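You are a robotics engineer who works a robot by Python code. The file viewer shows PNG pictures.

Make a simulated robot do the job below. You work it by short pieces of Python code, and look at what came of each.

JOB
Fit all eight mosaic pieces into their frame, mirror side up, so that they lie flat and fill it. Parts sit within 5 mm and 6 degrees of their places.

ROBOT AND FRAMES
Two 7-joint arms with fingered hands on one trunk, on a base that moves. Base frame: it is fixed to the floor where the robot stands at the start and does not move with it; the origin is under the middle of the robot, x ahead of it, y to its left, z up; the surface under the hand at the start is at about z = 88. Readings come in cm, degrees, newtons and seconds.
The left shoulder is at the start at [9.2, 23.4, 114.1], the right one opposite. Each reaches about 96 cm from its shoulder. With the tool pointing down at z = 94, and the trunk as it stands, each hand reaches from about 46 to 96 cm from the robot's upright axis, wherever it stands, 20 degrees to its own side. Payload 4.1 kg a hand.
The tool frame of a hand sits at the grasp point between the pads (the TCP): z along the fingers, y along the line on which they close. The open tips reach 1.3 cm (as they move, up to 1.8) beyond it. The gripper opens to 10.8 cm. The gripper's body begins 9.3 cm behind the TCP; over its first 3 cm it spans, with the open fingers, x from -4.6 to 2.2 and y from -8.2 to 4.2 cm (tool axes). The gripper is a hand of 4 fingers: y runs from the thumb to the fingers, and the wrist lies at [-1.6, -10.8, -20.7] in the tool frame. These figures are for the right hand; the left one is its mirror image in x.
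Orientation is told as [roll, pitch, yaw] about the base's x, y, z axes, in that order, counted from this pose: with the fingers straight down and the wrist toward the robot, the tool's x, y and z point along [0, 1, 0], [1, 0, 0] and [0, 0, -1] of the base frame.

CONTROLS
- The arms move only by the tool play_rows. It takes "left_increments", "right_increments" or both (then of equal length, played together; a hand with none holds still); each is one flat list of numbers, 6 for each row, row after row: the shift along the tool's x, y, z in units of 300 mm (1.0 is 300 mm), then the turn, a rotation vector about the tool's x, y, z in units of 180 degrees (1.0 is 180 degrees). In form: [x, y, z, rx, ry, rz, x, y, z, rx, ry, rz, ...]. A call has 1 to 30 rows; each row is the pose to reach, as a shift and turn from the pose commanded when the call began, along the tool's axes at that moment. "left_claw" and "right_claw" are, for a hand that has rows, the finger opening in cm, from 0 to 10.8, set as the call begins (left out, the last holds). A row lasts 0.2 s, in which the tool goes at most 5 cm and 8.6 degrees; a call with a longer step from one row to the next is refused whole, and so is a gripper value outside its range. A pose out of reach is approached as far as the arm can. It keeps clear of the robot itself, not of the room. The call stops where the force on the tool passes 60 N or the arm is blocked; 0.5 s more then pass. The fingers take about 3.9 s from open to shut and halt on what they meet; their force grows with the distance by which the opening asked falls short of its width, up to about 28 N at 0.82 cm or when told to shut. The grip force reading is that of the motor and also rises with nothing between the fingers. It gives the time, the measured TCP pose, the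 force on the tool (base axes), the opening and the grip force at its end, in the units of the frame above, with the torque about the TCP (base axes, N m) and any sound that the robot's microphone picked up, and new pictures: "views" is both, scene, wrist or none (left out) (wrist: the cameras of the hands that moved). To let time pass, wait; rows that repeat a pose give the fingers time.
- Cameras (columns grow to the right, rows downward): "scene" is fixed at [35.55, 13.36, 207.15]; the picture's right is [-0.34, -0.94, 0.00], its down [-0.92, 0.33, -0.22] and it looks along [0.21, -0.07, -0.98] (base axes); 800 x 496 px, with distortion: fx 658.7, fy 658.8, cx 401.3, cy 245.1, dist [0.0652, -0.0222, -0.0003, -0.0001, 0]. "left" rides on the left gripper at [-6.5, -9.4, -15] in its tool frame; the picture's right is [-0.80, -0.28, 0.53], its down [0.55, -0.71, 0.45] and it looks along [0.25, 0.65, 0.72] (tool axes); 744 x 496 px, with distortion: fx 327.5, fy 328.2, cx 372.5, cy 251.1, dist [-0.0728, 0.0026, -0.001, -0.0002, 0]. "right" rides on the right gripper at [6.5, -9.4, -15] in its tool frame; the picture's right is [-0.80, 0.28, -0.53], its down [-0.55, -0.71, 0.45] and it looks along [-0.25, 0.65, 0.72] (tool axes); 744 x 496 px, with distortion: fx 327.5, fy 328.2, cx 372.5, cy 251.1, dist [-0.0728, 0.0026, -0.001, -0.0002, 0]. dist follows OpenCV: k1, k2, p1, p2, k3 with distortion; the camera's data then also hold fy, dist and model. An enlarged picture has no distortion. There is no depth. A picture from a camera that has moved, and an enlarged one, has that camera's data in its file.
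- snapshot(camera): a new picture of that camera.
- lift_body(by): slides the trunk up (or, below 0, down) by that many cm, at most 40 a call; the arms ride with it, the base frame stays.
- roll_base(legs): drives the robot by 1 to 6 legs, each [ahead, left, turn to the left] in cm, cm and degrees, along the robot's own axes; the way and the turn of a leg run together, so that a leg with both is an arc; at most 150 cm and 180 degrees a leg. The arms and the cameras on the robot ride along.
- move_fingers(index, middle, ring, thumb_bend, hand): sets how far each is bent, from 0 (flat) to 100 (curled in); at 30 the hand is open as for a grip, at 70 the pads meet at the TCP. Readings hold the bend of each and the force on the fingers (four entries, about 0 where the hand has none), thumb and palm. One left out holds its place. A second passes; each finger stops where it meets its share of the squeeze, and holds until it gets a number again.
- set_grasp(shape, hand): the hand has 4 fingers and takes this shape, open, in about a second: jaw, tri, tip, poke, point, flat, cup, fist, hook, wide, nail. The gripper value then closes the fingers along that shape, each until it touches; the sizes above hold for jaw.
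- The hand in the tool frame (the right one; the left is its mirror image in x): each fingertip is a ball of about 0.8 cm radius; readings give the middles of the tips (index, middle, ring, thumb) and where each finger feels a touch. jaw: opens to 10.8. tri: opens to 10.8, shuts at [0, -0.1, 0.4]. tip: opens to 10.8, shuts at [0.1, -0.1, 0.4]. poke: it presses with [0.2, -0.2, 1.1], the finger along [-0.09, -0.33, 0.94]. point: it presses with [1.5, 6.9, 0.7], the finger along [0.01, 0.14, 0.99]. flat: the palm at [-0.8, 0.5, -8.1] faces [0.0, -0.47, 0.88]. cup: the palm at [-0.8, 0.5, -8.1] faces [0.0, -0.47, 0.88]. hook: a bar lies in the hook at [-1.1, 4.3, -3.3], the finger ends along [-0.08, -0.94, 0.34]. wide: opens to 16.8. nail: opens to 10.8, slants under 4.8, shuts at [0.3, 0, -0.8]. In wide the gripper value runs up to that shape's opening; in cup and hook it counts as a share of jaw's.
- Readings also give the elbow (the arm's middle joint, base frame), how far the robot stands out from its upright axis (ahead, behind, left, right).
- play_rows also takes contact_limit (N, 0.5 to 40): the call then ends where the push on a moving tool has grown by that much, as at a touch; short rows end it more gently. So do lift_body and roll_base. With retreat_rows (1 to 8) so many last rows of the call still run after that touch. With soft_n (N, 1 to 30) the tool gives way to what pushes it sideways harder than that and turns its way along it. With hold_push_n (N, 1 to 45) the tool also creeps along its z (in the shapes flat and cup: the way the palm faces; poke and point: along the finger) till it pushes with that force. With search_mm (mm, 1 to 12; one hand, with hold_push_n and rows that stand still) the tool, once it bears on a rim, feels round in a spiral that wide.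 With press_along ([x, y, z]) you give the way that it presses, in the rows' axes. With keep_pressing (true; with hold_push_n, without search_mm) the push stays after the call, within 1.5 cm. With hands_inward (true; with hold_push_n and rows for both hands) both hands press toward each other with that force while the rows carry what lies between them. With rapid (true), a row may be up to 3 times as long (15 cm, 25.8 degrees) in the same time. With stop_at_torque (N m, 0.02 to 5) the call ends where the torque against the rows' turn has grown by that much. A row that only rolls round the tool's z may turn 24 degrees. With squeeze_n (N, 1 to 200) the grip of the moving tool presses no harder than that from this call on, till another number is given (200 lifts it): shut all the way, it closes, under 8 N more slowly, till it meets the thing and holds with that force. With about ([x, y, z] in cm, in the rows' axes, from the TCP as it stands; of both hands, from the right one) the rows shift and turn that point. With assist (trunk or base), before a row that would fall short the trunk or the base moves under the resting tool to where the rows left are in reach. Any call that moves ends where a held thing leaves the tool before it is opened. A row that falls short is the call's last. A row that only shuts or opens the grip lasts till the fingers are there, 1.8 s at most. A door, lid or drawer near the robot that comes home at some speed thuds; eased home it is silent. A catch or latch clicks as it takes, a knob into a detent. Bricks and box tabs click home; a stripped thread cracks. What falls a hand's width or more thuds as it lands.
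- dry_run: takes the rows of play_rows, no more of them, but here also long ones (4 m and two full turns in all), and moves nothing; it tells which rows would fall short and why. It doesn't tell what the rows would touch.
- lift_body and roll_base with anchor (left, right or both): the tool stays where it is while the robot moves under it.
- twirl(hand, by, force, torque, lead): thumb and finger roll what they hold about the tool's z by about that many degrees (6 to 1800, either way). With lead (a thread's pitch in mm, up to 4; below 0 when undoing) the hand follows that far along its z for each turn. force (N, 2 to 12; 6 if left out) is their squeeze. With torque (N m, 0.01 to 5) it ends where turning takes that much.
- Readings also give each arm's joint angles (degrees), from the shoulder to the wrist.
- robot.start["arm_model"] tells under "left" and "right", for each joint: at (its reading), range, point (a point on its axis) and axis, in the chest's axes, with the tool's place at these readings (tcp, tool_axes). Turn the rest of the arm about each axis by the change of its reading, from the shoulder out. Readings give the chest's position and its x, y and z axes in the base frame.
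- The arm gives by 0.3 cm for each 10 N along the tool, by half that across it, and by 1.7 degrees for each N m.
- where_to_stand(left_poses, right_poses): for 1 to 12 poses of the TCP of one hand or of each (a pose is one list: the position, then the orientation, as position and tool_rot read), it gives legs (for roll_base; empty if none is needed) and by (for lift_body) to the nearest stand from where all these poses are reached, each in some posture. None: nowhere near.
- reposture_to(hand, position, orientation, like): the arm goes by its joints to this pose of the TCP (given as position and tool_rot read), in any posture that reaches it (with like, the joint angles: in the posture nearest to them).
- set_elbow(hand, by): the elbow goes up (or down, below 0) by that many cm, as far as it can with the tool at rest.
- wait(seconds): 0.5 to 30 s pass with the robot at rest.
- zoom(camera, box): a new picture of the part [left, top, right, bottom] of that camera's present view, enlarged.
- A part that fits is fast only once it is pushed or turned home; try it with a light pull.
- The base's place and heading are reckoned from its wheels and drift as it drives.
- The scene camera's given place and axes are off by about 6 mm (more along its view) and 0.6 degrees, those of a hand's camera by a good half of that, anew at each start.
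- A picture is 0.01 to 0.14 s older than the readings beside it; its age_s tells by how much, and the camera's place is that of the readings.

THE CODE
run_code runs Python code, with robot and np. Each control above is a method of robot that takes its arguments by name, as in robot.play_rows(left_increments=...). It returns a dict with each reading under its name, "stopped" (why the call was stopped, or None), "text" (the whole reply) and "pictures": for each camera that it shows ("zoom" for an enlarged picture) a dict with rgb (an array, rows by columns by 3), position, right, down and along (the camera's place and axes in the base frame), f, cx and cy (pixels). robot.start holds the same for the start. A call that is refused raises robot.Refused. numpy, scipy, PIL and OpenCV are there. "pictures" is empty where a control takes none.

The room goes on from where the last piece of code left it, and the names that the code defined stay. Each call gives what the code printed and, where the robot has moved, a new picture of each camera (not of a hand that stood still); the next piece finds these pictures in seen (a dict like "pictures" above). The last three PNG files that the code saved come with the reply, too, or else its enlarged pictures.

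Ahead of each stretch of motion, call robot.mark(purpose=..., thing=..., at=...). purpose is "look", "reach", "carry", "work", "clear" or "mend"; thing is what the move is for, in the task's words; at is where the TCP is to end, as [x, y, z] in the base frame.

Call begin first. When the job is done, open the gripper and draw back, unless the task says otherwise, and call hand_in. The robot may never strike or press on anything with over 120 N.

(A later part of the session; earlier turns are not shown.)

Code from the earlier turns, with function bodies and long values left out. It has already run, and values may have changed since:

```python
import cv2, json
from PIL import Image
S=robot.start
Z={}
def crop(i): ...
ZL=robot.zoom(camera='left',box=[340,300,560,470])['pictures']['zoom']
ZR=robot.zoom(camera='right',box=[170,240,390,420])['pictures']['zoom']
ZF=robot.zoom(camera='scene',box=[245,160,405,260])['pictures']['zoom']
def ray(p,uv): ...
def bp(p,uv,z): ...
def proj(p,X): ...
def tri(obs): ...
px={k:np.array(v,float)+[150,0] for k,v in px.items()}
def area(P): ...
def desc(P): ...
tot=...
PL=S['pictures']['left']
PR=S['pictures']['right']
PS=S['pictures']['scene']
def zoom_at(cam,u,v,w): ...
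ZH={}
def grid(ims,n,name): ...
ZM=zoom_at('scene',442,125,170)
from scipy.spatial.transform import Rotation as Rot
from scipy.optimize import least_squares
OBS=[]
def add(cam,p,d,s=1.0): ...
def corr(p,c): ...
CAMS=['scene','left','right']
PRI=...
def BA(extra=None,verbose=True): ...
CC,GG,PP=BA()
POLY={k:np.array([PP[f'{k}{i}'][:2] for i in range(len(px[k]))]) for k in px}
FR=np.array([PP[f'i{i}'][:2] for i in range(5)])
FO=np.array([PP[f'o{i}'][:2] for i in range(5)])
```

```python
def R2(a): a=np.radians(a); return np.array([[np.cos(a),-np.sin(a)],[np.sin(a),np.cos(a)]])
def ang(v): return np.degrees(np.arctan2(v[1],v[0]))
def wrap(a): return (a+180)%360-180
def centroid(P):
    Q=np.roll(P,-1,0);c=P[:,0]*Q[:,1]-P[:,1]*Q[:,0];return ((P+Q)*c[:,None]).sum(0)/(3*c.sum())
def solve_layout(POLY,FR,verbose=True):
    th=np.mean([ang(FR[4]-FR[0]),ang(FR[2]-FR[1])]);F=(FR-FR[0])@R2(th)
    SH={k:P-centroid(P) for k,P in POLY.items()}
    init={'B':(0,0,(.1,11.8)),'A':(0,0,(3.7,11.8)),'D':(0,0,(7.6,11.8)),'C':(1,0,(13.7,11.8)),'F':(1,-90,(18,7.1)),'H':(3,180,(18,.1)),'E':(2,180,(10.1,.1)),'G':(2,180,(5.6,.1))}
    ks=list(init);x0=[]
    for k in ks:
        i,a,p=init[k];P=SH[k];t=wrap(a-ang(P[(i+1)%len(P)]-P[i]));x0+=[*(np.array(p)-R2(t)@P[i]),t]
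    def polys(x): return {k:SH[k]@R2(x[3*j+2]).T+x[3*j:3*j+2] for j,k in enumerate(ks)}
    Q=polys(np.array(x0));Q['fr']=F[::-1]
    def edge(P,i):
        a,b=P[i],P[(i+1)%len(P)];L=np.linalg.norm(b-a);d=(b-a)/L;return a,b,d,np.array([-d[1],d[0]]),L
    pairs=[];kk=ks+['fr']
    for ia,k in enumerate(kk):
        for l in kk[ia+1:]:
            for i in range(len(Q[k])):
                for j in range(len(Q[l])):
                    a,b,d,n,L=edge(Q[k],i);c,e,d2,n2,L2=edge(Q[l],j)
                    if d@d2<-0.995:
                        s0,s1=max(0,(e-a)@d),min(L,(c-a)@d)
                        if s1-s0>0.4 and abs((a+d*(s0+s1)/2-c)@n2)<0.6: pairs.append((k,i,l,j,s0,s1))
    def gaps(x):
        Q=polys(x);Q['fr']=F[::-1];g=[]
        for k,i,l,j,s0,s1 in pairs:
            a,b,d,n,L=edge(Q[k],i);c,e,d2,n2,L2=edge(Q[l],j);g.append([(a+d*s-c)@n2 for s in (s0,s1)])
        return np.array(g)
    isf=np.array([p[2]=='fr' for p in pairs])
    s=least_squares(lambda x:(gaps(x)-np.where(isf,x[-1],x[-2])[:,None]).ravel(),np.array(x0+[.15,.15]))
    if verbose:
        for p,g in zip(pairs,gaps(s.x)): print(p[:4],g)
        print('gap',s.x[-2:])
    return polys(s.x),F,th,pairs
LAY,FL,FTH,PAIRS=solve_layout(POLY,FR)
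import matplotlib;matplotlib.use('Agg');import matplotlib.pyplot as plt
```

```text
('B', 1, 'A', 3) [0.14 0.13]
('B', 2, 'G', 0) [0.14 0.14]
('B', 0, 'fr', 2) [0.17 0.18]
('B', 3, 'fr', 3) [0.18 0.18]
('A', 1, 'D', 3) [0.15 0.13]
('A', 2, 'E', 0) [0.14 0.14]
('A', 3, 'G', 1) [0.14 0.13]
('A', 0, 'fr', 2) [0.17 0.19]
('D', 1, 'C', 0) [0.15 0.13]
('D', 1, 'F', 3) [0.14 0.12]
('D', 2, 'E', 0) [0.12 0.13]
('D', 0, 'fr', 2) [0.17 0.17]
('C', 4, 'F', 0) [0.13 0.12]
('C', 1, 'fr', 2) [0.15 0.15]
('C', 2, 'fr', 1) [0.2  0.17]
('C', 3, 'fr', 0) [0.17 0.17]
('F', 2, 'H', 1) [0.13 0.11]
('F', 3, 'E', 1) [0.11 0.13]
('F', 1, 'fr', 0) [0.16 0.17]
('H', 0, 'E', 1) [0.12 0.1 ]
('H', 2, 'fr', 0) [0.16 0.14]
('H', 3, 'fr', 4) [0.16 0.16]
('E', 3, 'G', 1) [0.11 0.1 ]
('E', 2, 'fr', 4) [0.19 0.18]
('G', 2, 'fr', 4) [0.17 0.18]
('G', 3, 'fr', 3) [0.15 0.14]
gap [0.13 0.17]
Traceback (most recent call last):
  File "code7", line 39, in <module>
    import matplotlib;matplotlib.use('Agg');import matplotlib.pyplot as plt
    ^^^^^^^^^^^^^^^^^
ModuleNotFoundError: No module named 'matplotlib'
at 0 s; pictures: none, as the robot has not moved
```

```python
def draw_layout(L,name,extra=None,sc=50):
    im=np.full((int(16*sc),int(22*sc),3),255,np.uint8)
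    T=lambda p:(int((p[0]+2)*sc),int((14-p[1])*sc))
    cv2.polylines(im,[np.array([T(p) for p in FL])],True,(0,0,0),1,cv2.LINE_AA)
    for k,P in L.items():
        cv2.fillPoly(im,[np.array([T(p) for p in P])],(190,200,230));cv2.putText(im,k,T(centroid(P)),0,1,(0,0,0),2);cv2.circle(im,T(centroid(P)),3,(255,0,0),-1)
        for i in range(len(P)):
            m=(P[i]+P[(i+1)%len(P)])/2;m=m+(centroid(P)-m)*.15;cv2.putText(im,f'e{i}',T(m-[.2,.1]),0,.5,(0,0,160),1)
    if extra: extra(im,T)
    Image.fromarray(im).save(name)
draw_layout(LAY,'a.png')
def f2w(P): return np.array(P)@R2(FTH).T+FR[0]
TGT={k:f2w(P) for k,P in LAY.items()}
for k in LAY:
    P=LAY[k];e=np.roll(P,-1,0)-P
    print(k,'from',centroid(POLY[k]),'to',centroid(TGT[k]),'turn %.1f'%wrap(ang(TGT[k][1]-TGT[k][0])-ang(POLY[k][1]-POLY[k][0])),'outward normals (frame)',np.array([wrap(ang(x)+90) for x in e]))
print(FTH)
im=np.full((800,1300,3),255,np.uint8);T=lambda p:(int(650-p[1]*10),int(1150-p[0]*10))
for k in POLY:
    for P,c in ((POLY[k],(0,0,200)),(TGT[k],(0,150,0))):
        cv2.polylines(im,[np.array([T(p) for p in P])],True,c,1,cv2.LINE_AA);cv2.putText(im,k,T(centroid(P)),0,.5,c,1);cv2.circle(im,T(P[0]),3,c,-1)
cv2.polylines(im,[np.array([T(PP[f'm{i}']) for i in range(4)])],True,(0,0,0),1);cv2.polylines(im,[np.array([T(p) for p in FO])],True,(0,0,0),1)
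for n in ('lime','card0','card1'): cv2.circle(im,T(PP[n]),5,(200,100,0),-1)
Image.fromarray(im).save('b.png')
a=zoom_at('left',350,225,130);b=zoom_at('left',400,425,130);c=zoom_at('right',420,235,130);d=zoom_at('right',355,425,130)
grid([x['rgb'] for x in (a,b,c,d)],2,'c.png');ZT=[a,b,c,d]
```

```text
B from [91.15 12.9 ] to [76.87 23.01] turn 48.2 outward normals (frame) [  89.76   10.02  -60.92 -179.99]
A from [93.11 48.95] to [74.96 19.15] turn 43.0 outward normals (frame) [  89.56   14.49  -72.12 -170.15]
D from [ 66.05 -15.39] to [74.52 14.88] turn 13.6 outward normals (frame) [  90.    -16.21  -72.24 -165.71]
C from [63.17 -4.48] to [72.99 10.4 ] turn 102.0 outward normals (frame) [163.62  89.88  44.92  -0.4  -97.69]
F from [ 66.46 -30.  ] to [69.65 11.55] turn -8.8 outward normals (frame) [  82.24   -0.52 -107.89  163.14]
H from [ 54.5  -47.54] to [66.58 13.76] turn 78.5 outward normals (frame) [164.08  71.95  -0.01 -89.98]
E from [ 50.19 -17.61] to [69.24 18.9 ] turn 14.6 outward normals (frame) [ 107.96  -16.08  -89.87 -170.29]
G from [ 59.85 -37.65] to [71.17 24.15] turn 21.2 outward normals (frame) [ 119.08    9.67  -90.11 -179.92]
-109.14707482652149
at 0 s; pictures: a.png, b.png, c.png
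```

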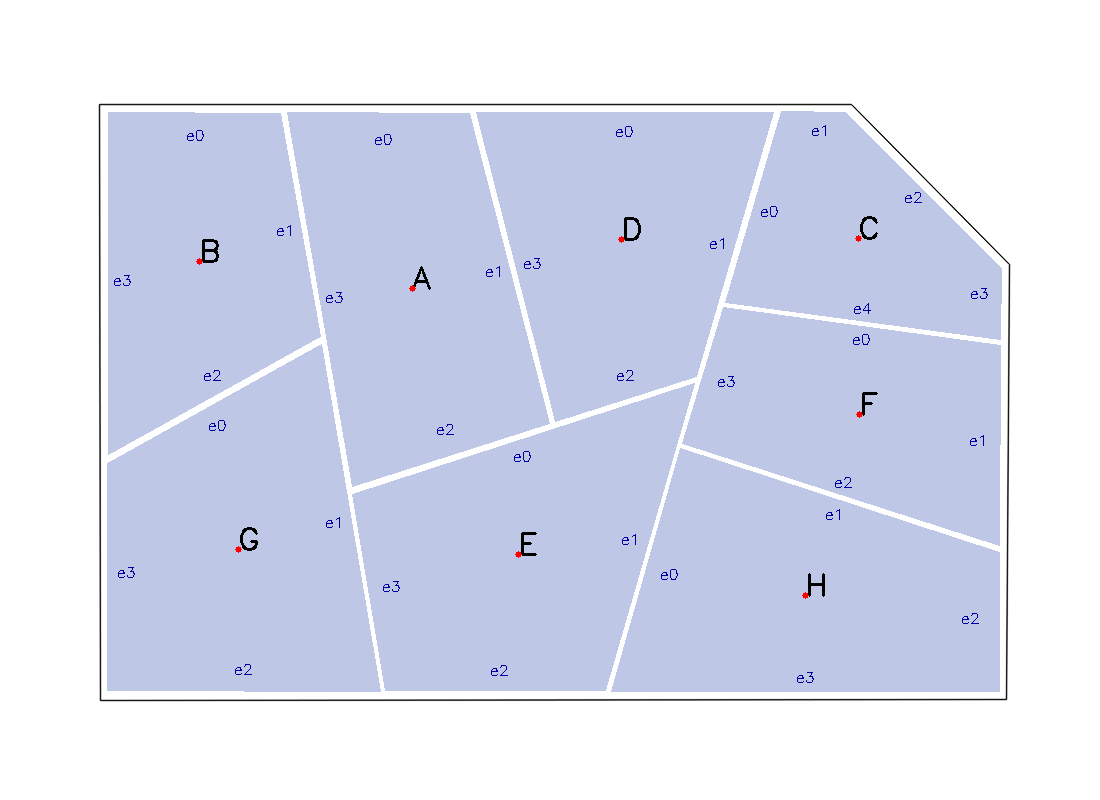

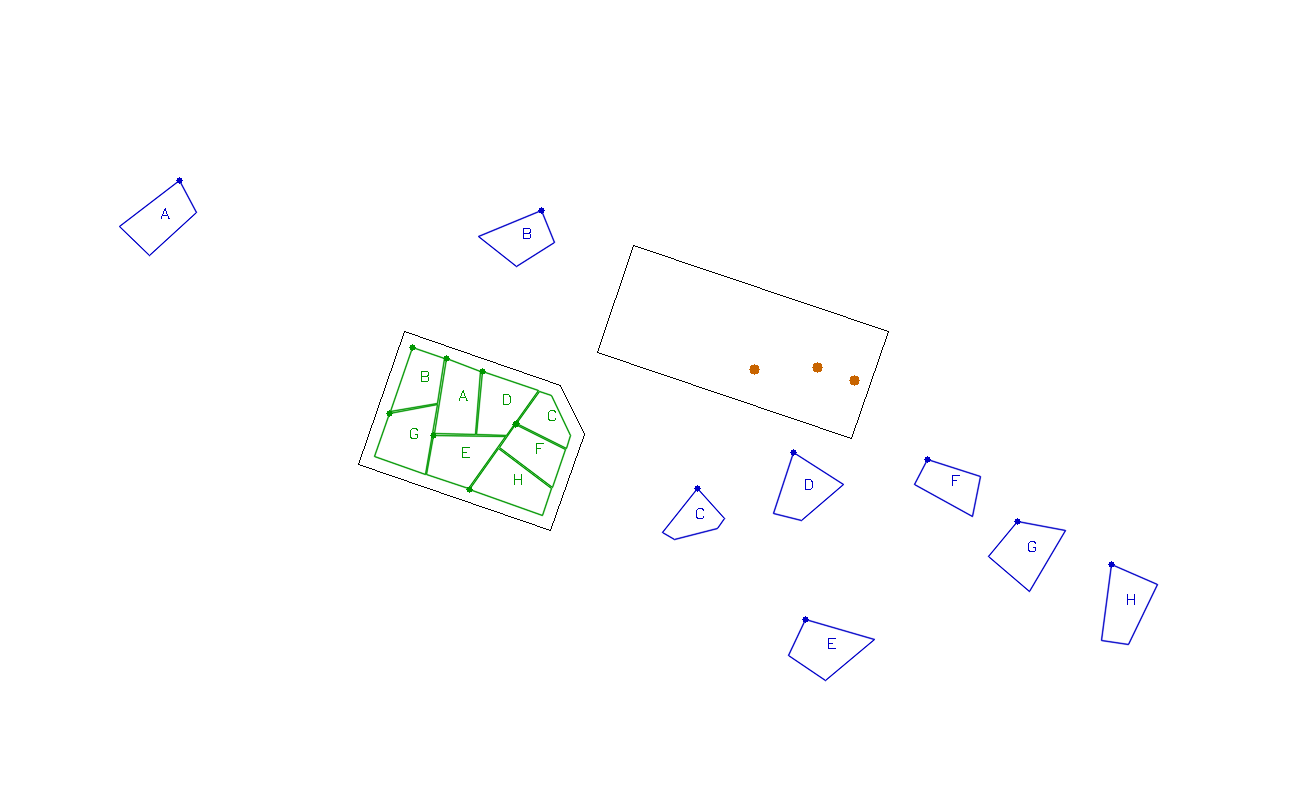

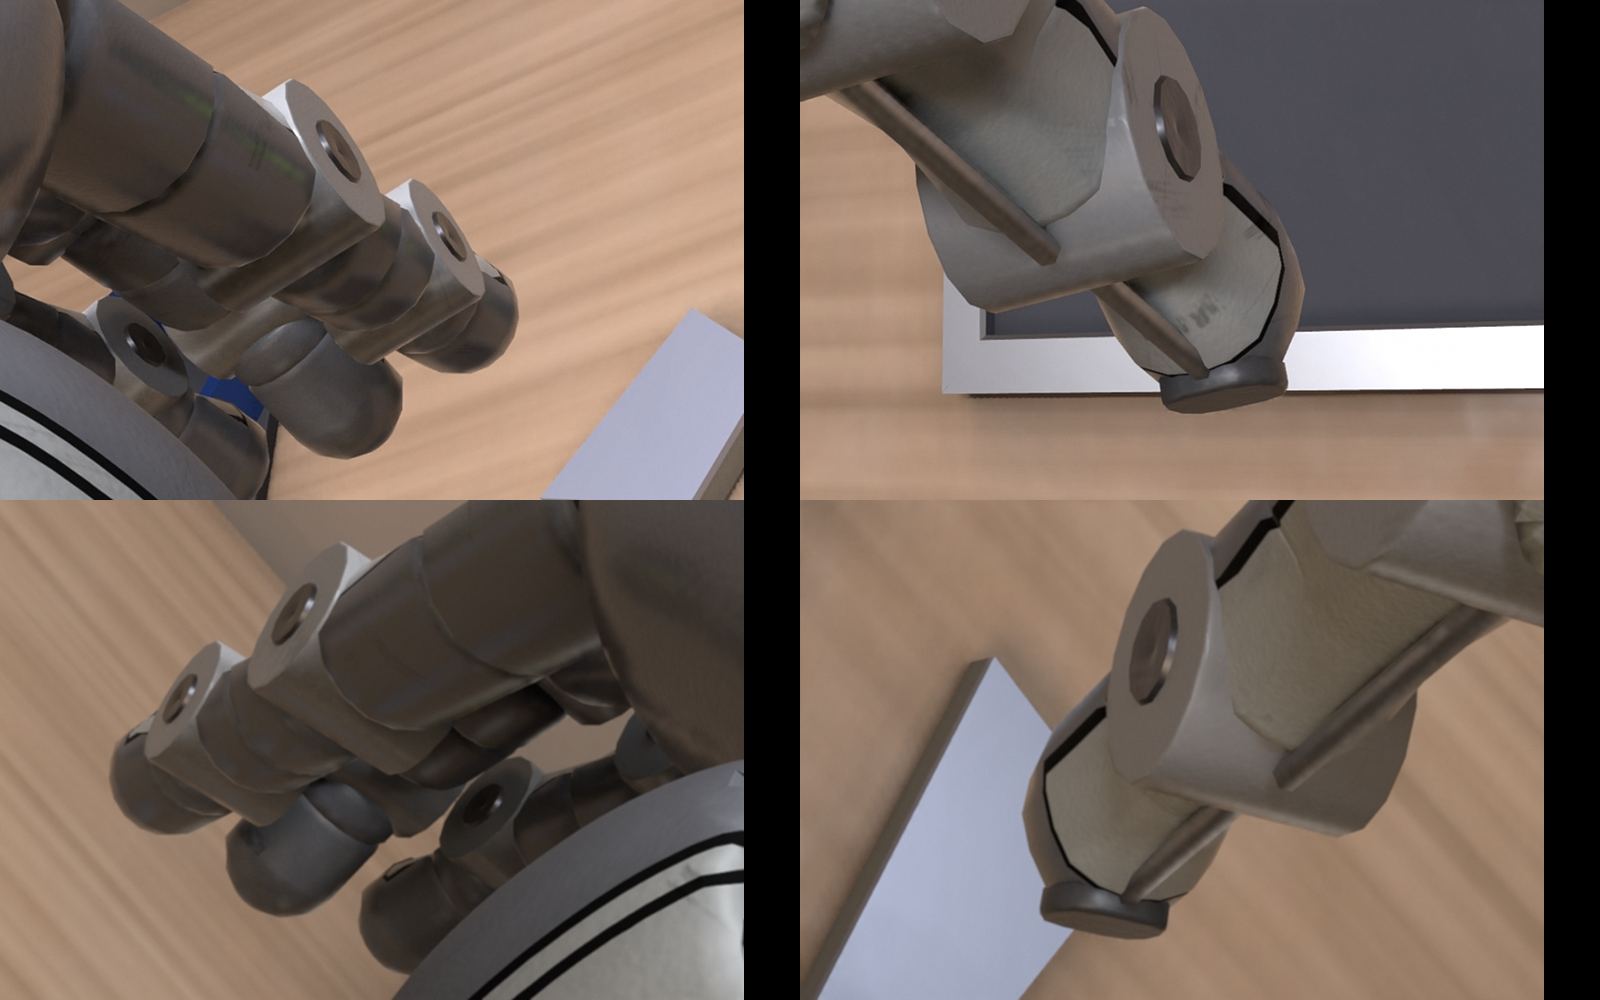

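```python
PSc=corr(PS,CC['scene'])
print('table edge',bp(PSc,[(50,302),(400,296),(795,293)],88.4))
print('base',bp(PSc,[(398,490),(431,422),(502,393),(582,430),(606,480)],28))
print('legs',bp(PSc,[(215,322),(700,315)],0),bp(PSc,[(215,322),(700,315)],40))
print('lid',bp(PSc,[(783,218),(752,220)],89),bp(PSc,[(783,218),(752,220)],100),'holder',bp(PSc,[(217,73),(217,128)],90))
print('straw',tri([(PSc,(461,68)),(corr(PL,CC['left']),(586,94)),(corr(PR,CC['right']),(214,38))]))
AM=S['arm_model']
R0=np.array([[0,1,0],[1,0,0],[0,0,-1]],float).T
def Rtool(rpy): return Rot.from_euler('xyz',rpy,degrees=True).as_matrix()@R0
def rod(a,t):
    K=np.array([[0,-a[2],a[1]],[a[2],0,-a[0]],[-a[1],a[0],0]]);return np.eye(3)+np.sin(t)*K+(1-np.cos(t))*K@K
def fk(h,q):
    m=AM[h];R=np.eye(3);t=np.zeros(3);pts=[];axs=[]
    for i in range(7):
        a=np.array(m['axis'][i]);a=a/np.linalg.norm(a);p=np.array(m['point'][i]);pts.append(R@p+t);axs.append(R@a)
        Ri=rod(a,np.radians(q[i]-m['at'][i]));t=R@(p-Ri@p)+t;R=R@Ri
    return R@np.array(m['tcp'])+t,R@np.array(m['tool_axes']).T,np.array(pts),np.array(axs)
def ik(h,p,R,q0,it=60):
    q=np.array(q0,float);rg=np.array(AM[h]['range']);mid=rg.mean(1);hw=(rg[:,1]-rg[:,0])/2
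    for n in range(it):
        P,Rr,pts,axs=fk(h,q);e=np.r_[(p-P)/30,Rot.from_matrix(R@Rr.T).as_rotvec()]
        J=np.vstack([np.cross(axs,P-pts).T/30,axs.T]);Ji=J.T@np.linalg.inv(J@J.T+1e-3*np.eye(6))
        g=-((q-mid)/hw)**7*(0.5 if n<it-5 else 0)
        dq=Ji@e+(np.eye(7)-np.linalg.pinv(J)@J)@g;dq*=min(1,0.3/np.abs(dq).max())
        q=np.clip(q+np.degrees(dq),rg[:,0],rg[:,1])
    return q,np.linalg.norm(e),np.min(np.minimum(q-rg[:,0],rg[:,1]-q))
def reach(h,pos,yaw,base,dz=0):
    bx,by,bh=base;Rb=Rot.from_euler('z',bh,degrees=True).as_matrix()
    p=Rb.T@(np.array(pos)-[bx,by,112.16+dz]);q=np.array(AM[h]['at']);p0=np.array(AM[h]['tcp'])
    for s in np.linspace(0,1,7)[1:]:
        q,e,m=ik(h,p0+(p-p0)*s,Rtool([0,0,(yaw-bh)*s]),q,12 if s<1 else 40)
    return q,e,m
def nrm(P,i): return wrap(ang(P[(i+1)%len(P)]-P[i])+90)
opts=[('B',3),('G',3),('F',0),('F',3),('H',0),('C',0),('A',0),('A',3),('D',0),('E',0)]
for base in ((0,0,0),(10,10,-19),(12,14,-19),(15,10,0)):
    print(base)
    for k,i in opts:
        s=f'{k}{i} yaw {nrm(POLY[k],i):.0f}->{nrm(TGT[k],i):.0f} '
        for h in ('left','right'):
            for P in (POLY[k],TGT[k]):
                q,e,m=reach(h,[*centroid(P),90.3],nrm(P,i),base);s+=f' {h[0]}:'+(f'{m:3.0f}' if e<.01 else '  X')
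        print(s)
```

```text
table edge [[ 72.76  68.64  88.4 ]
 [ 52.36   9.3   88.4 ]
 [ 29.31 -56.65  88.4 ]]
base [[ 14.15  24.43  28.  ]
 [ 26.89  10.72  28.  ]
 [ 27.51  -9.46  28.  ]
 [ 12.03 -25.43  28.  ]
 [ -1.09 -26.24  28.  ]]
legs [[ 76.77  63.42   0.  ]
 [ 27.9  -79.12   0.  ]] [[ 68.84  53.77  40.  ]
 [ 29.41 -61.23  40.  ]]
lid [[ 42.31 -60.58  89.  ]
 [ 43.83 -55.34  89.  ]] [[ 41.7  -53.68 100.  ]
 [ 43.07 -48.93 100.  ]] holder [[104.78  27.86  90.  ]
 [ 94.01  31.08  90.  ]]
straw (array([ 83.33, -13.13, 103.68]), [np.float64(0.14136201972424065), np.float64(0.12990889747573242), np.float64(0.0550433203507421)])
(0, 0, 0)
B3 yaw 23->71  l: 22 l: 26 r:  X r:  X
G3 yaw 50->71  l:  X l: 25 r:  X r:  X
F0 yaw -18->-27  l: 19 l: 37 r: 46 r: 34
F3 yaw 63->54  l:  X l: 27 r:  X r:  X
H0 yaw -24->55  l:  X l: 25 r: 35 r:  X
C0 yaw -48->54  l: 36 l: 27 r: 32 r:  X
A0 yaw -63->-20  l:  X l: 47 r:  X r: 10
A3 yaw 38->81  l:  X l: 24 r:  X r:  X
D0 yaw -33->-19  l: 45 l: 46 r: 39 r: 26
E0 yaw -16->-1  l: 28 l: 32 r: 15 r: 30
(10, 10, -19)
B3 yaw 23->71  l: 35 l: 12 r:  X r:  X
G3 yaw 50->71  l:  X l:  4 r:  X r:  X
F0 yaw -18->-27  l: 33 l:  7 r: 46 r: 29
F3 yaw 63->54  l:  X l:  7 r:  X r:  X
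H0 yaw -24->55  l:  X l:  2 r: 37 r:  X
C0 yaw -48->54  l: 12 l: 12 r: 36 r:  X
A0 yaw -63->-20  l: 36 l: 12 r:  X r: 17
A3 yaw 38->81  l: 48 l:  2 r:  X r:  X
D0 yaw -33->-19  l: 31 l: 13 r: 43 r: 24
E0 yaw -16->-1  l: 20 l:  1 r: 10 r: 27
(12, 14, -19)
B3 yaw 23->71  l: 34 l:  7 r:  X r:  X
G3 yaw 50->71  l:  X l:  X r:  X r:  X
F0 yaw -18->-27  l: 26 l:  6 r: 45 r: 36
F3 yaw 63->54  l:  X l:  3 r:  X r:  X
H0 yaw -24->55  l:  X l:  X r: 28 r:  X
C0 yaw -48->54  l: 15 l:  8 r: 36 r:  X
A0 yaw -63->-20  l: 42 l: 10 r:  X r: 25
A3 yaw 38->81  l: 44 l:  X r:  X r:  X
D0 yaw -33->-19  l: 35 l: 12 r: 38 r: 31
E0 yaw -16->-1  l: 27 l:  0 r:  7 r: 33
(15, 10, 0)
B3 yaw 23->71  l: 37 l: 13 r: 24 r:  X
G3 yaw 50->71  l:  X l:  5 r:  X r:  X
F0 yaw -18->-27  l:  8 l: 13 r: 23 r: 36
F3 yaw 63->54  l:  X l: 10 r:  X r: 21
H0 yaw -24->55  l:  X l:  4 r: 19 r: 31
C0 yaw -48->54  l: 20 l: 15 r: 23 r:  9
A0 yaw -63->-20  l: 37 l: 18 r:  X r: 40
A3 yaw 38->81  l: 43 l:  7 r:  X r:  X
D0 yaw -33->-19  l: 34 l: 19 r: 17 r: 40
E0 yaw -16->-1  l: 22 l:  7 r:  X r: 45
at 0 s; pictures: none, as the robot has not moved
```

```python
def reach2(h,pos,yaw,base,q0,dz=0):
    bx,by,bh=base;Rb=Rot.from_euler('z',bh,degrees=True).as_matrix()
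    p=Rb.T@(np.array(pos)-[bx,by,112.16+dz]);q=np.array(q0);p0=np.array(AM[h]['tcp'])
    for s in np.linspace(0,1,7)[1:]:
        q,e,m=ik(h,p0+(p-p0)*s,Rtool([0,0,(yaw-bh)*s]),q,8 if s<1 else 30)
    return q,e,m
qf,e,m=ik('right',np.array(AM['right']['tcp']),R0,[58.5,83.4,-22,99.7,81,-89,28.5]);print(qf,e,m)
for base in ((0,0,0),(12,8,0),(12,8,-10)):
  for nm,q0 in (('now',AM['right']['at']),('flip',qf)):
    print(base,nm)
    for nm2,P in (('Gp',POLY['G']),('Fp',POLY['F']),('Hp',POLY['H']),('Gt',TGT['G']),('Ht',TGT['H'])):
        s=nm2
        for yaw in range(-135,100,15):
            q,e,m=reach2('right',[*centroid(P),90.3],yaw,base,q0);s+=f' {yaw}:'+(f'{m:2.0f}' if e<.01 else ' X')
        print(s)
```

```text
[ 74.17  94.17 -49.72 123.43  84.46 -76.01  51.89] 2.2186923962133116e-15 20.56586975435748
(0, 0, 0) now
Gp -135:15 -120:17 -105:20 -90:23 -75:27 -60:30 -45:35 -30:36 -15:36 0:34 15: 7 30: X 45: X 60: X 75: X 90: X
Fp -135:11 -120:15 -105:19 -90:23 -75:27 -60:32 -45:37 -30:42 -15:46 0:41 15:17 30: X 45: X 60: X 75: X 90: X
Hp -135:15 -120:18 -105:20 -90:23 -75:26 -60:31 -45:33 -30:34 -15:36 0:16 15: X 30: X 45: X 60: X 75: X 90: X
Gt -135: X -120: X -105: X -90: X -75: X -60: X -45: X -30: X -15:10 0:19 15:24 30:21 45: X 60: X 75: X 90: X
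Ht -135: X -120: X -105: X -90: X -75: 8 -60:20 -45:26 -30:31 -15:36 0:40 15:44 30:39 45:14 60: X 75: X 90: X
(0, 0, 0) flip
Gp -135: X -120: 1 -105: 8 -90:17 -75:21 -60:20 -45:18 -30:17 -15:17 0:19 15:21 30:25 45:31 60:38 75:45 90:35
Fp -135: 1 -120: 6 -105:11 -90:19 -75:23 -60:25 -45:29 -30:28 -15:27 0:28 15:30 30:33 45:38 60:45 75:45 90:35
Hp -135: X -120: 4 -105:14 -90:19 -75:18 -60:16 -45:15 -30:15 -15:16 0:19 15:22 30:27 45:34 60:42 75:42 90:31
Gt -135: X -120: X -105: X -90: X -75: X -60: X -45: X -30: X -15:15 0:21 15:26 30:28 45:29 60:28 75:24 90: X
Ht -135: X -120: X -105: X -90: X -75:15 -60:22 -45:28 -30:31 -15:34 0:38 15:44 30:47 45:48 60:48 75:46 90:43
(12, 8, 0) now
Gp -135:15 -120:17 -105:18 -90:20 -75:23 -60:22 -45:21 -30:21 -15:24 0:25 15: X 30: X 45: X 60: X 75: X 90: X
Fp -135:16 -120:18 -105:20 -90:22 -75:25 -60:28 -45:27 -30:26 -15:27 0:30 15:11 30: X 45: X 60: X 75: X 90: X
Hp -135:14 -120:15 -105:17 -90:22 -75:26 -60:25 -45:25 -30:25 -15:23 0: X 15: X 30: X 45: X 60: X 75: X 90: X
Gt -135: X -120: X -105: X -90: 7 -75:15 -60:21 -45:25 -30:30 -15:34 0:39 15:43 30:46 45:33 60: 6 75: X 90: X
Ht -135:13 -120:14 -105:17 -90:20 -75:24 -60:28 -45:31 -30:35 -15:39 0:41 15:38 30:38 45:41 60:12 75: X 90: X
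(12, 8, 0) flip
Gp -135: X -120: X -105: 6 -90: 9 -75: 5 -60: 3 -45: 3 -30: 3 -15: 5 0: 8 15:10 30:14 45:21 60:28 75:32 90:33
Fp -135: X -120: X -105: 2 -90:12 -75:14 -60:10 -45: 8 -30: 8 -15: 8 0:10 15:13 30:16 45:21 60:28 75:35 90:39
Hp -135: X -120: 8 -105:12 -90: 9 -75: 6 -60: 5 -45: 6 -30: 8 -15:12 0:14 15:17 30:24 45:28 60:21 75:19 90:22
Gt -135: X -120: X -105: 5 -90:12 -75:16 -60:21 -45:27 -30:30 -15:32 0:35 15:40 30:39 45:40 60:42 75:46 90:46
Ht -135: X -120: X -105: 0 -90: 6 -75:10 -60:10 -45:16 -30:26 -15:23 0:20 15:19 30:19 45:21 60:23 75:27 90:32
(12, 8, -10) now
Gp -135:17 -120:19 -105:22 -90:24 -75:27 -60:29 -45:26 -30:26 -15:28 0:23 15: X 30: X 45: X 60: X 75: X 90: X
Fp -135:16 -120:19 -105:22 -90:25 -75:28 -60:32 -45:35 -30:33 -15:33 0:36 15:11 30: X 45: X 60: X 75: X 90: X
Hp -135:17 -120:19 -105:21 -90:24 -75:28 -60:28 -45:28 -30:30 -15:27 0: X 15: X 30: X 45: X 60: X 75: X 90: X
Gt -135: X -120: X -105: X -90: X -75: X -60: 7 -45:13 -30:18 -15:23 0:27 15:31 30:34 45:23 60: X 75: X 90: X
Ht -135: 6 -120: 9 -105:13 -90:18 -75:23 -60:26 -45:30 -30:34 -15:38 0:42 15:47 30:47 45:33 60: 3 75: X 90: X
(12, 8, -10) flip
Gp -135: X -120: X -105: 7 -90:16 -75:12 -60: 9 -45: 8 -30: 8 -15:10 0:12 15:15 30:19 45:25 60:32 75:39 90:33
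Fp -135: X -120: 0 -105: 5 -90:15 -75:21 -60:18 -45:15 -30:14 -15:15 0:16 15:19 30:22 45:28 60:34 75:41 90:35
Hp -135: X -120: 7 -105:17 -90:14 -75:11 -60:10 -45:10 -30:11 -15:13 0:16 15:20 30:27 45:34 60:38 75:38 90:28
Gt -135: X -120: X -105: X -90: X -75: 2 -60: 9 -45:15 -30:20 -15:25 0:29 15:32 30:34 45:35 60:36 75:35 90:32
Ht -135: X -120: X -105: 2 -90: 9 -75:13 -60:16 -45:22 -30:29 -15:31 0:29 15:27 30:28 45:29 60:31 75:36 90:42
at 0 s; pictures: none, as the robot has not moved
```

```python
ql=AM['left']['at'];qn=AM['right']['at']
cases=[('F',0,'right',qn),('F',0,'right',qf),('F',3,'right',qf),('H',0,'right',qf),('G',3,'right',qf),('E',0,'right',qf),('E',0,'left',ql),('D',0,'right',qf),('D',0,'left',ql),('C',0,'left',ql),('C',0,'right',qf),('B',3,'left',ql),('A',0,'left',ql)]
for base,dz in (((6,6,-19),0),((6,6,-19),6),((8,8,-19),8),((6,12,-19),6),((6,6,-28),6),((10,8,-10),6)):
    s=f'{base} {dz}: '
    for k,i,h,q0 in cases:
        s+=f' | {k}{i}{h[0]}'
        for P in (POLY[k],TGT[k]):
            q,e,m=reach2(h,[*centroid(P),90.3],nrm(P,i),base,q0,dz);rg=np.array(AM[h]['range']);j=np.argmin(np.minimum(q-rg[:,0],rg[:,1]-q))+1
            s+=(f' {m:.0f}j{j}' if e<.01 else ' X')
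    print(s)
def pose6(P,i,z=90.3): return [*centroid(P),z,0,0,nrm(P,i)]
lp=[pose6(D[k],i) for k,i in (('A',0),('B',3),('C',0)) for D in (POLY,TGT)]
rp=[pose6(D[k],i) for k,i in (('F',0),('H',0),('G',3),('E',0),('D',0)) for D in (POLY,TGT)]
r=robot.where_to_stand(left_poses=np.array(lp).tolist(),right_poses=np.array(rp).tolist());print(r['text'])
```

```text
(6, 6, -19) 0:  | F0r 50j5 22j2 | F0r 33j4 24j2 | F3r 47j6 35j2 | H0r 23j4 35j2 | G3r 42j4 13j2 | E0r X 20j2 | E0l 16j4 7j4 | D0r 32j4 17j2 | D0l 31j4 19j4 | C0l 14j4 20j7 | C0r 28j6 33j2 | B3l 38j6 20j6 | A0l X 19j4
(6, 6, -19) 6:  | F0r 44j5 19j2 | F0r 35j4 21j2 | F3r 51j6 33j2 | H0r 26j4 33j2 | G3r 44j4 11j2 | E0r 3j4 17j2 | E0l 19j4 10j4 | D0r 31j6 14j2 | D0l 34j4 22j4 | C0l 17j4 18j7 | C0r 25j6 31j2 | B3l 39j6 19j7 | A0l X 22j4
(8, 8, -19) 8:  | F0r 41j5 22j2 | F0r 33j4 24j2 | F3r 52j6 36j2 | H0r 26j4 36j2 | G3r 43j4 17j2 | E0r 2j4 21j2 | E0l 22j4 9j4 | D0r 30j6 18j2 | D0l 35j4 20j4 | C0l 17j4 14j7 | C0r 23j6 35j2 | B3l 38j6 14j7 | A0l X 20j4
(6, 12, -19) 6:  | F0r 48j5 27j2 | F0r 38j4 30j2 | F3r 46j6 40j2 | H0r 33j4 40j2 | G3r 52j4 21j2 | E0r 4j4 26j2 | E0l 28j6 12j4 | D0r 33j6 23j2 | D0l 43j4 24j4 | C0l 24j4 16j7 | C0r 25j6 38j2 | B3l 38j6 15j7 | A0l X 23j4
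(6, 6, -28) 6:  | F0r 49j5 7j2 | F0r 44j4 9j2 | F3r 47j6 21j2 | H0r 32j4 22j2 | G3r 52j4 X | E0r 10j4 6j2 | E0l 12j4 5j4 | D0r 33j6 X | D0l 26j4 16j4 | C0l 10j4 15j7 | C0r 28j6 18j2 | B3l 39j6 17j7 | A0l X 17j4
(10, 8, -10) 6:  | F0r 38j4 34j2 | F0r 21j4 28j6 | F3r 41j4 41j4 | H0r 17j4 37j4 | G3r 32j4 32j2 | E0r X 33j2 | E0l 26j4 10j4 | D0r 18j4 32j2 | D0l 39j4 22j4 | C0l 20j4 15j7 | C0r 20j6 47j4 | B3l 37j6 15j7 | A0l X 21j4
legs: [[30.0, 22.5, 0.0]]
by: -20.0
at 0 s; pictures: scene
```

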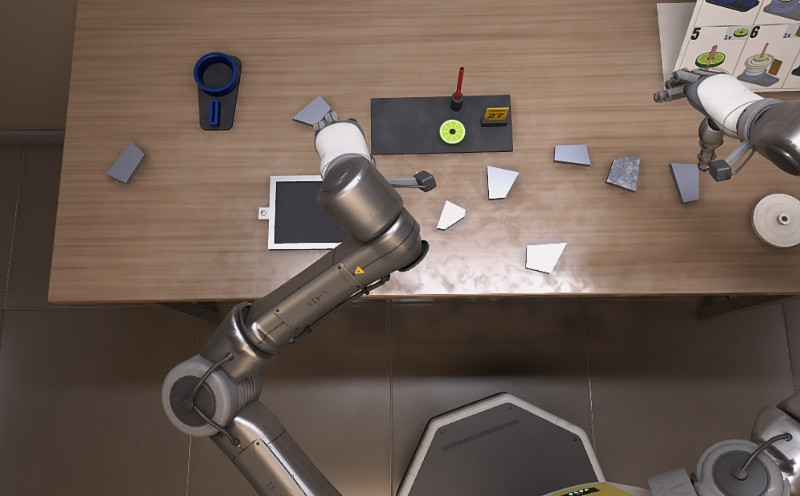

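```python
cases=[('F',0,'right',qn),('F',0,'right',qf),('F',3,'right',qf),('H',0,'right',qf),('G',3,'right',qf),('E',0,'right',qf),('D',0,'right',qf),('D',0,'left',ql),('C',0,'left',ql),('C',0,'right',qf),('B',3,'left',ql),('A',0,'left',ql)]
for base,dz in (((8,22,-19),0),((6,24,-19),0),((8,22,-12),0),((10,22,-8),0),((12,22,0),0),((10,28,0),0)):
    s=f'{base} {dz}: '
    for k,i,h,q0 in cases:
        s+=f' | {k}{i}{h[0]}'
        for P in (POLY[k],TGT[k]):
            q,e,m=reach2(h,[*centroid(P),90.3],nrm(P,i),base,q0,dz);rg=np.array(AM[h]['range']);j=np.argmin(np.minimum(q-rg[:,0],rg[:,1]-q))+1
            s+=(f' {m:.0f}j{j}' if e<.01 else ' X')
    print(s)
# frame wall depth
a=zoom_at('left',470,335,100);b=zoom_at('left',515,385,100);c=zoom_at('right',10,60,100);d=zoom_at('scene',280,195,100)
grid([x['rgb'] for x in (a,b,c,d)],2,'c.png');ZW=[a,b,c,d]
```

```text
(8, 22, -19) 0:  | F0r 32j7 44j6 | F0r 40j4 33j6 | F3r 36j6 44j4 | H0r 42j4 38j4 | G3r 41j6 37j2 | E0r 1j4 41j6 | D0r 28j4 37j6 | D0l 40j2 25j4 | C0l 32j4 16j7 | C0r 23j4 52j2 | B3l 34j6 12j7 | A0l 44j6 22j4
(6, 24, -19) 0:  | F0r 26j7 45j6 | F0r 46j4 34j6 | F3r 32j6 49j4 | H0r 49j4 42j4 | G3r 38j6 37j2 | E0r 6j4 42j6 | D0r 34j4 39j6 | D0l 37j2 30j4 | C0l 38j4 21j7 | C0r 27j4 52j2 | B3l 35j6 15j7 | A0l 43j6 27j4
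(8, 22, -12) 0:  | F0r 33j7 41j6 | F0r 34j4 31j6 | F3r 37j6 37j4 | H0r 38j4 32j4 | G3r 44j6 47j2 | E0r X 34j4 | D0r 23j4 35j6 | D0l 31j2 31j4 | C0l 38j4 21j7 | C0r 17j4 45j4 | B3l 36j6 16j7 | A0l 42j6 28j4
(10, 22, -8) 0:  | F0r 35j7 39j6 | F0r 28j4 25j4 | F3r 40j6 29j4 | H0r 34j4 24j4 | G3r 46j5 44j4 | E0r X 27j4 | D0r 16j4 33j6 | D0l 26j2 31j4 | C0l 39j4 21j7 | C0r 10j4 36j4 | B3l 36j6 15j7 | A0l 43j6 28j4
(12, 22, 0) 0:  | F0r 37j7 36j4 | F0r 20j4 15j4 | F3r 41j5 19j4 | H0r 25j2 14j4 | G3r 23j5 32j4 | E0r X 16j4 | D0r 7j4 25j4 | D0l 16j2 35j4 | C0l 35j2 24j7 | C0r 0j4 25j4 | B3l 31j2 18j7 | A0l 42j6 31j4
(10, 28, 0) 0:  | F0r 22j7 35j4 | F0r 31j4 15j4 | F3r 37j6 22j4 | H0r 31j2 16j4 | G3r 31j5 33j4 | E0r X 16j4 | D0r 14j4 25j4 | D0l 1j2 44j6 | C0l 26j2 19j2 | C0r 4j4 29j4 | B3l X 24j7 | A0l 41j4 41j4
at 0 s; pictures: c.png
```

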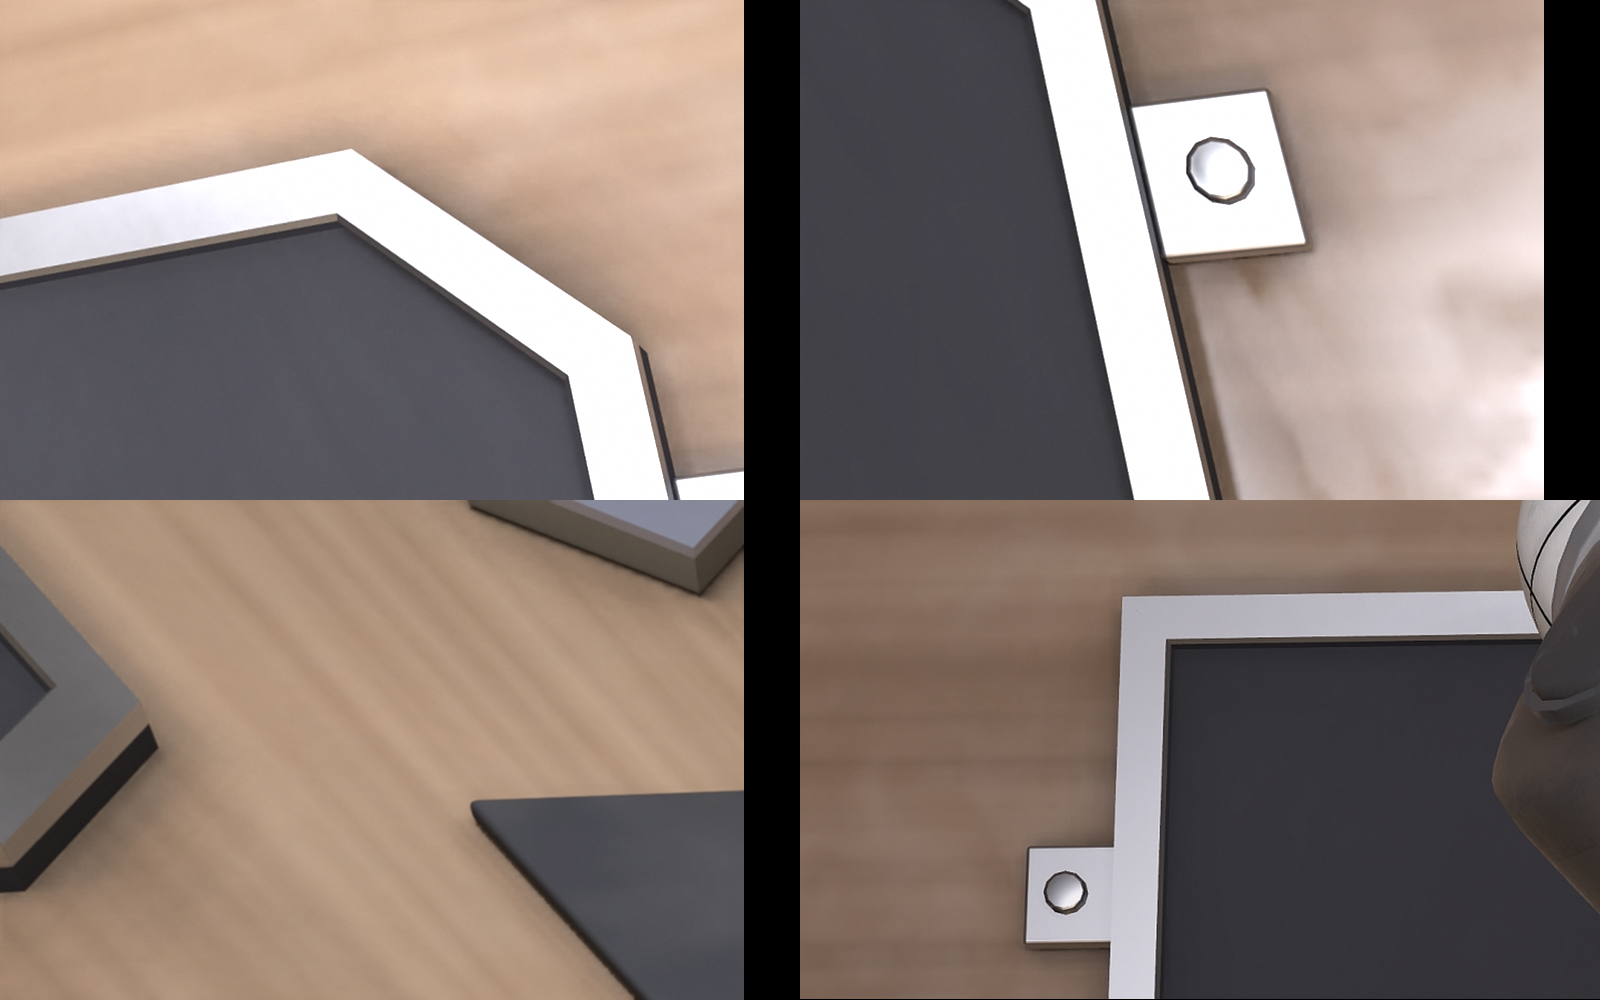

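```python
ST=dict(S)
def upd(r):
    global ST
    ST=r
    if r.get('stopped'): print('STOPPED:',r['stopped'])
    return r
def show(h):
    print(h,'t',ST['time'],'pos',ST[h+'_position'],'rot',ST[h+'_tool_rot'],'F',ST[h+'_force'],'gap',ST[h+'_finger_gap'],'grip',ST[h+'_grasp_force'],'ff',ST[h+'_finger forces'])
    print('  tips',ST[h+'_fingertips'],'q',ST[h+'_joint angles'],'elbow',ST[h+'_elbow'])
robot.mark(purpose='reach',thing='mosaic piece',at=[*centroid(POLY['B']).round(1).tolist(),95.0])
r=upd(robot.roll_base(legs=[[-0.3,25.7,-19]]))
print(r['text'])
```

```text
time: 2.3
left_position: [72.29, 12.07, 113.48]
left_tool_rot: [0.1, 0.1, -19.0]
left_force: [0.2, 0.5, 0.6]
left_torque: [-0.01, -0.01, 0.01]
left_finger_gap: 10.74
left_grasp_force: 0.1
left_shape: jaw
left_bend: [30.0, 30.0, 30.0, 30.0]
left_finger forces: [0.0, 0.0, 0.0, 0.0, 0.0, 0.1]
left_fingertips: [[-0.83, 6.12, 0.35], [0.98, 6.15, 0.34], [2.81, 6.14, 0.05], [0.66, -6.07, 0.21]]
left_joint angles: [83.9, 43.7, -46.3, 104.3, 61.7, -103.2, 67.3]
left_elbow: [58.36, 46.55, 116.94]
right_position: [46.32, -30.12, 112.26]
right_tool_rot: [0.1, 0.1, -18.9]
right_force: [-0.5, 0.3, -0.1]
right_torque: [0.02, 0.02, -0.02]
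right_finger_gap: 10.78
right_grasp_force: 0.1
right_shape: jaw
right_bend: [30.0, 30.0, 30.0, 30.0]
right_finger forces: [0.0, 0.1, 0.0, 0.0, 0.1, 0.1]
right_fingertips: [[0.96, 6.06, 0.4], [-1.01, 6.18, 0.38], [-2.77, 6.17, 0.01], [-0.7, -6.13, 0.3]]
right_joint angles: [58.5, 83.4, -22.1, 99.7, -99.0, 89.1, -151.5]
right_elbow: [7.85, -38.42, 117.5]
trunk travel left (down, up): [-62.9, 31.1]
robot x, y, heading: [3.88, 24.73, -19.0]
stands out: [77.2, 28.9, 45.6, 65.9]
chest position: [4.18, 24.56, 112.21]
chest axes: [[0.9456, -0.3253, -0.0042], [0.3253, 0.9456, 0.0006], [0.0038, -0.0019, 1.0]]
at 2 s; pictures: scene, right, left
```

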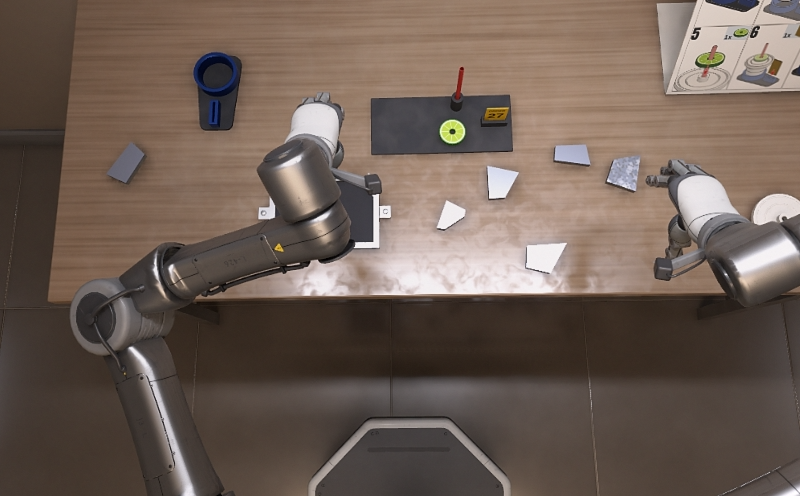

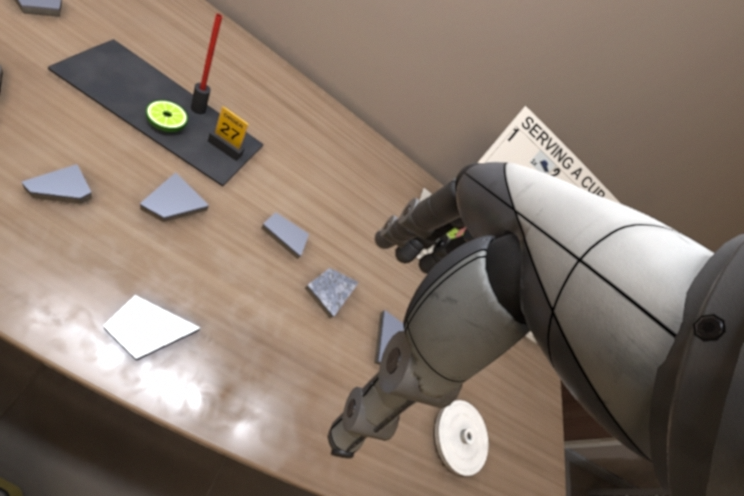

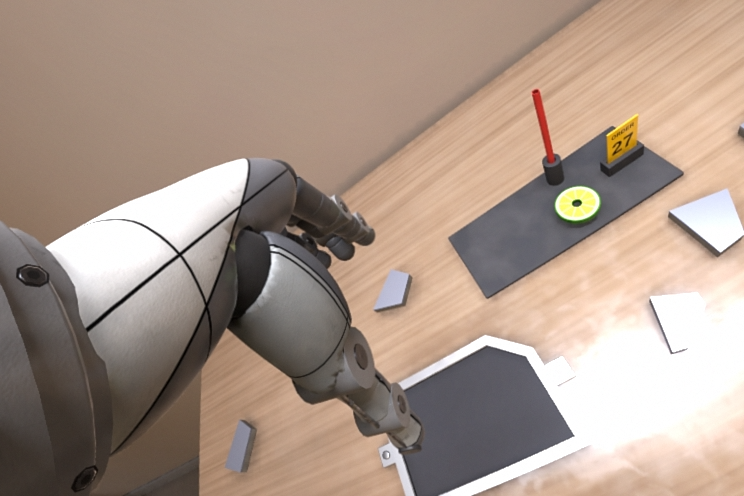

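```python
from scipy.ndimage import map_coordinates, gaussian_filter1d, gaussian_filter
def strip(img,a,b,W,n=60,m=0.06,ctr=None):
    d=(b-a)/np.linalg.norm(b-a);nv=np.array([d[1],-d[0]])
    if ctr is not None and (a-ctr)@nv<0: nv=-nv
    t=np.linspace(m,1-m,n);s=np.arange(-W,W+.01,.5)
    P=a+t[:,None,None]*(b-a)+s[None,:,None]*nv
    V=np.stack([map_coordinates(img[...,c],[P[...,1],P[...,0]],order=1,mode='nearest') for c in range(3)],-1)
    ok=(P[...,0]>1)&(P[...,0]<img.shape[1]-2)&(P[...,1]>1)&(P[...,1]<img.shape[0]-2)
    return t,s,nv,V,ok
def clipseg(a,b,w,h):
    t=np.linspace(0,1,400);P=a+t[:,None]*(b-a);ok=(P[:,0]>2)&(P[:,0]<w-3)&(P[:,1]>2)&(P[:,1]<h-3)
    if ok.sum()<10: return None
    return P[ok][0],P[ok][-1]
def find_edge(img,a,b,ctr,W=10,frac=.4,minin=.2,smax=None):
    c=clipseg(a,b,img.shape[1],img.shape[0])
    if c is None or np.linalg.norm(c[1]-c[0])<12: return None
    a,b=c;t,s,nv,V,ok=strip(img,a,b,W,ctr=ctr)
    G=np.linalg.norm(gaussian_filter1d(V,1.6,axis=1,order=1),axis=-1)*ok
    Gc=np.sqrt(np.minimum(G,25));smax=smax or max(3,W*.6)
    sl=np.arange(-smax,smax+.01,.5);sc=[]
    for k in sl:
        idx=np.arange(len(s))[None,:]+(k*(t-.5)*2)[:,None]
        sc.append(map_coordinates(Gc,[np.repeat(np.arange(len(t))[:,None],len(s),1),idx],order=1,mode='nearest').mean(0))
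    sc=np.array(sc);i,j=np.unravel_index(sc.argmax(),sc.shape);row=sc[i]-np.percentile(sc[i],15)
    pk=[q for q in range(1,len(s)-1) if row[q]>=row[q-1] and row[q]>=row[q+1] and row[q]>frac*row.max() and row[q]>.5]
    if not pk: return None
    j=pk[0];pts=[]
    for n in range(len(t)):
        q0=int(round(j+sl[i]*(t[n]-.5)*2))
        if q0<4 or q0>len(s)-5: continue
        q=q0-3+np.argmax(G[n,q0-3:q0+4]);g0,g1,g2=G[n,q-1:q+2]
        if g1<1.5 or g1<g0 or g1<g2: continue
        pts.append((t[n],s[q]+.25*(g0-g2)/(g0-2*g1+g2-1e-9)))
    pts=np.array(pts)
    if len(pts)<minin*len(t): return None
    inl=np.ones(len(pts),bool)
    for th in (1,.7,.5):
        co=np.polyfit(pts[inl,0],pts[inl,1],1);inl=np.abs(np.polyval(co,pts[:,0])-pts[:,1])<th
        if inl.sum()<minin*len(t): return None
    tt=np.percentile(pts[inl,0],[8,92])
    return np.array([a+x*(b-a)+np.polyval(co,x)*nv for x in tt]),inl.sum()/len(t)
def blue(img): return np.clip((img[...,2]-img[...,0])/(img.sum(-1)/3+20)*12+.5,-1,1)*(img.sum(-1)>150)
def coarse(img,uv,R):
    B=blue(img).astype(np.float32);m=np.zeros(B.shape,np.uint8);cv2.fillPoly(m,[np.round(uv).astype(np.int32)],1)
    k=np.ones((13,13),np.uint8);T=(m-cv2.erode(m,k)).astype(np.float32)-(cv2.dilate(m,k)-m)
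    r=cv2.matchTemplate(np.pad(B,R,mode='edge'),T,cv2.TM_CCORR);y,x=np.unravel_index(r.argmax(),r.shape)
    return np.array([x-R,y-R])
def meas_poly(p,cam,X,R=0,W=10,skip=(),inward=True,**kw):
    img=p['rgb'].astype(float);uv=proj(corr(p,CC[cam]),X)
    if R: uv=uv+coarse(img,uv,R)
    out={}
    for i in range(len(X)):
        if i in skip: continue
        a,b=uv[i],uv[(i+1)%len(X)];c=uv.mean(0) if inward else a+b-uv.mean(0)
        e=find_edge(img,a,b,c,W,**kw)
        if e is not None: out[i]=e
    return out
def zoom_on(cam,full,X,mar=1.35,wmin=None):
    uv=proj(corr(full,CC[cam]),X);lo,hi=uv.min(0),uv.max(0);asp=1.61 if cam=='scene' else 1.5
    w=min(max((hi-lo)[0]*mar,(hi-lo)[1]*mar*asp,wmin or 124),740);return zoom_at(cam,*((lo+hi)/2),w)
def overlay(p,Es,polys=()):
    im=p['rgb'].copy()
    for uv in polys: cv2.polylines(im,[np.round(uv*16).astype(np.int32)],True,(0,200,0),1,cv2.LINE_AA,4)
    for E in Es:
        for i,(pt,q) in E.items():
            for x in pt: cv2.circle(im,tuple(np.round(x*16).astype(int).tolist()),40,(255,0,0),1,cv2.LINE_AA,4)
            cv2.putText(im,str(i),tuple(pt.mean(0).astype(int).tolist()),0,.5,(255,0,0),1)
    return im
def X3(P,z): return np.c_[P,np.full(len(P),z)]
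EO=[] # (cam, view id, pic, object, {edge:(pts,q)})
ims=[]
full={c:seen[c] for c in CAMS}
for cam,ks in (('left','ABCD'),('right','CDEFG')):
    for k in ks:
        X=X3(POLY[k],GG['top']);p=zoom_on(cam,full[cam],X);E=meas_poly(p,cam,X,R=60,W=8);EO.append((cam,cam+'1',p,k,E));ims.append(overlay(p,[E],[proj(corr(p,CC[cam]),X)]))
grid(ims,3,'a.png')
ZF1=zoom_on('left',full['left'],X3(FO,GG['frame']),1.1);ZF2=zoom_on('scene',full['scene'],X3(FO,GG['frame']),1.15)
grid([overlay(p,[],[proj(corr(p,CC[c]),X3(F,GG['frame'])) for F in (FR,FO)]) for p,c in ((ZF1,'left'),(ZF2,'scene'))],2,'b.png')
```

```text
at 2 s; pictures: b.png
```

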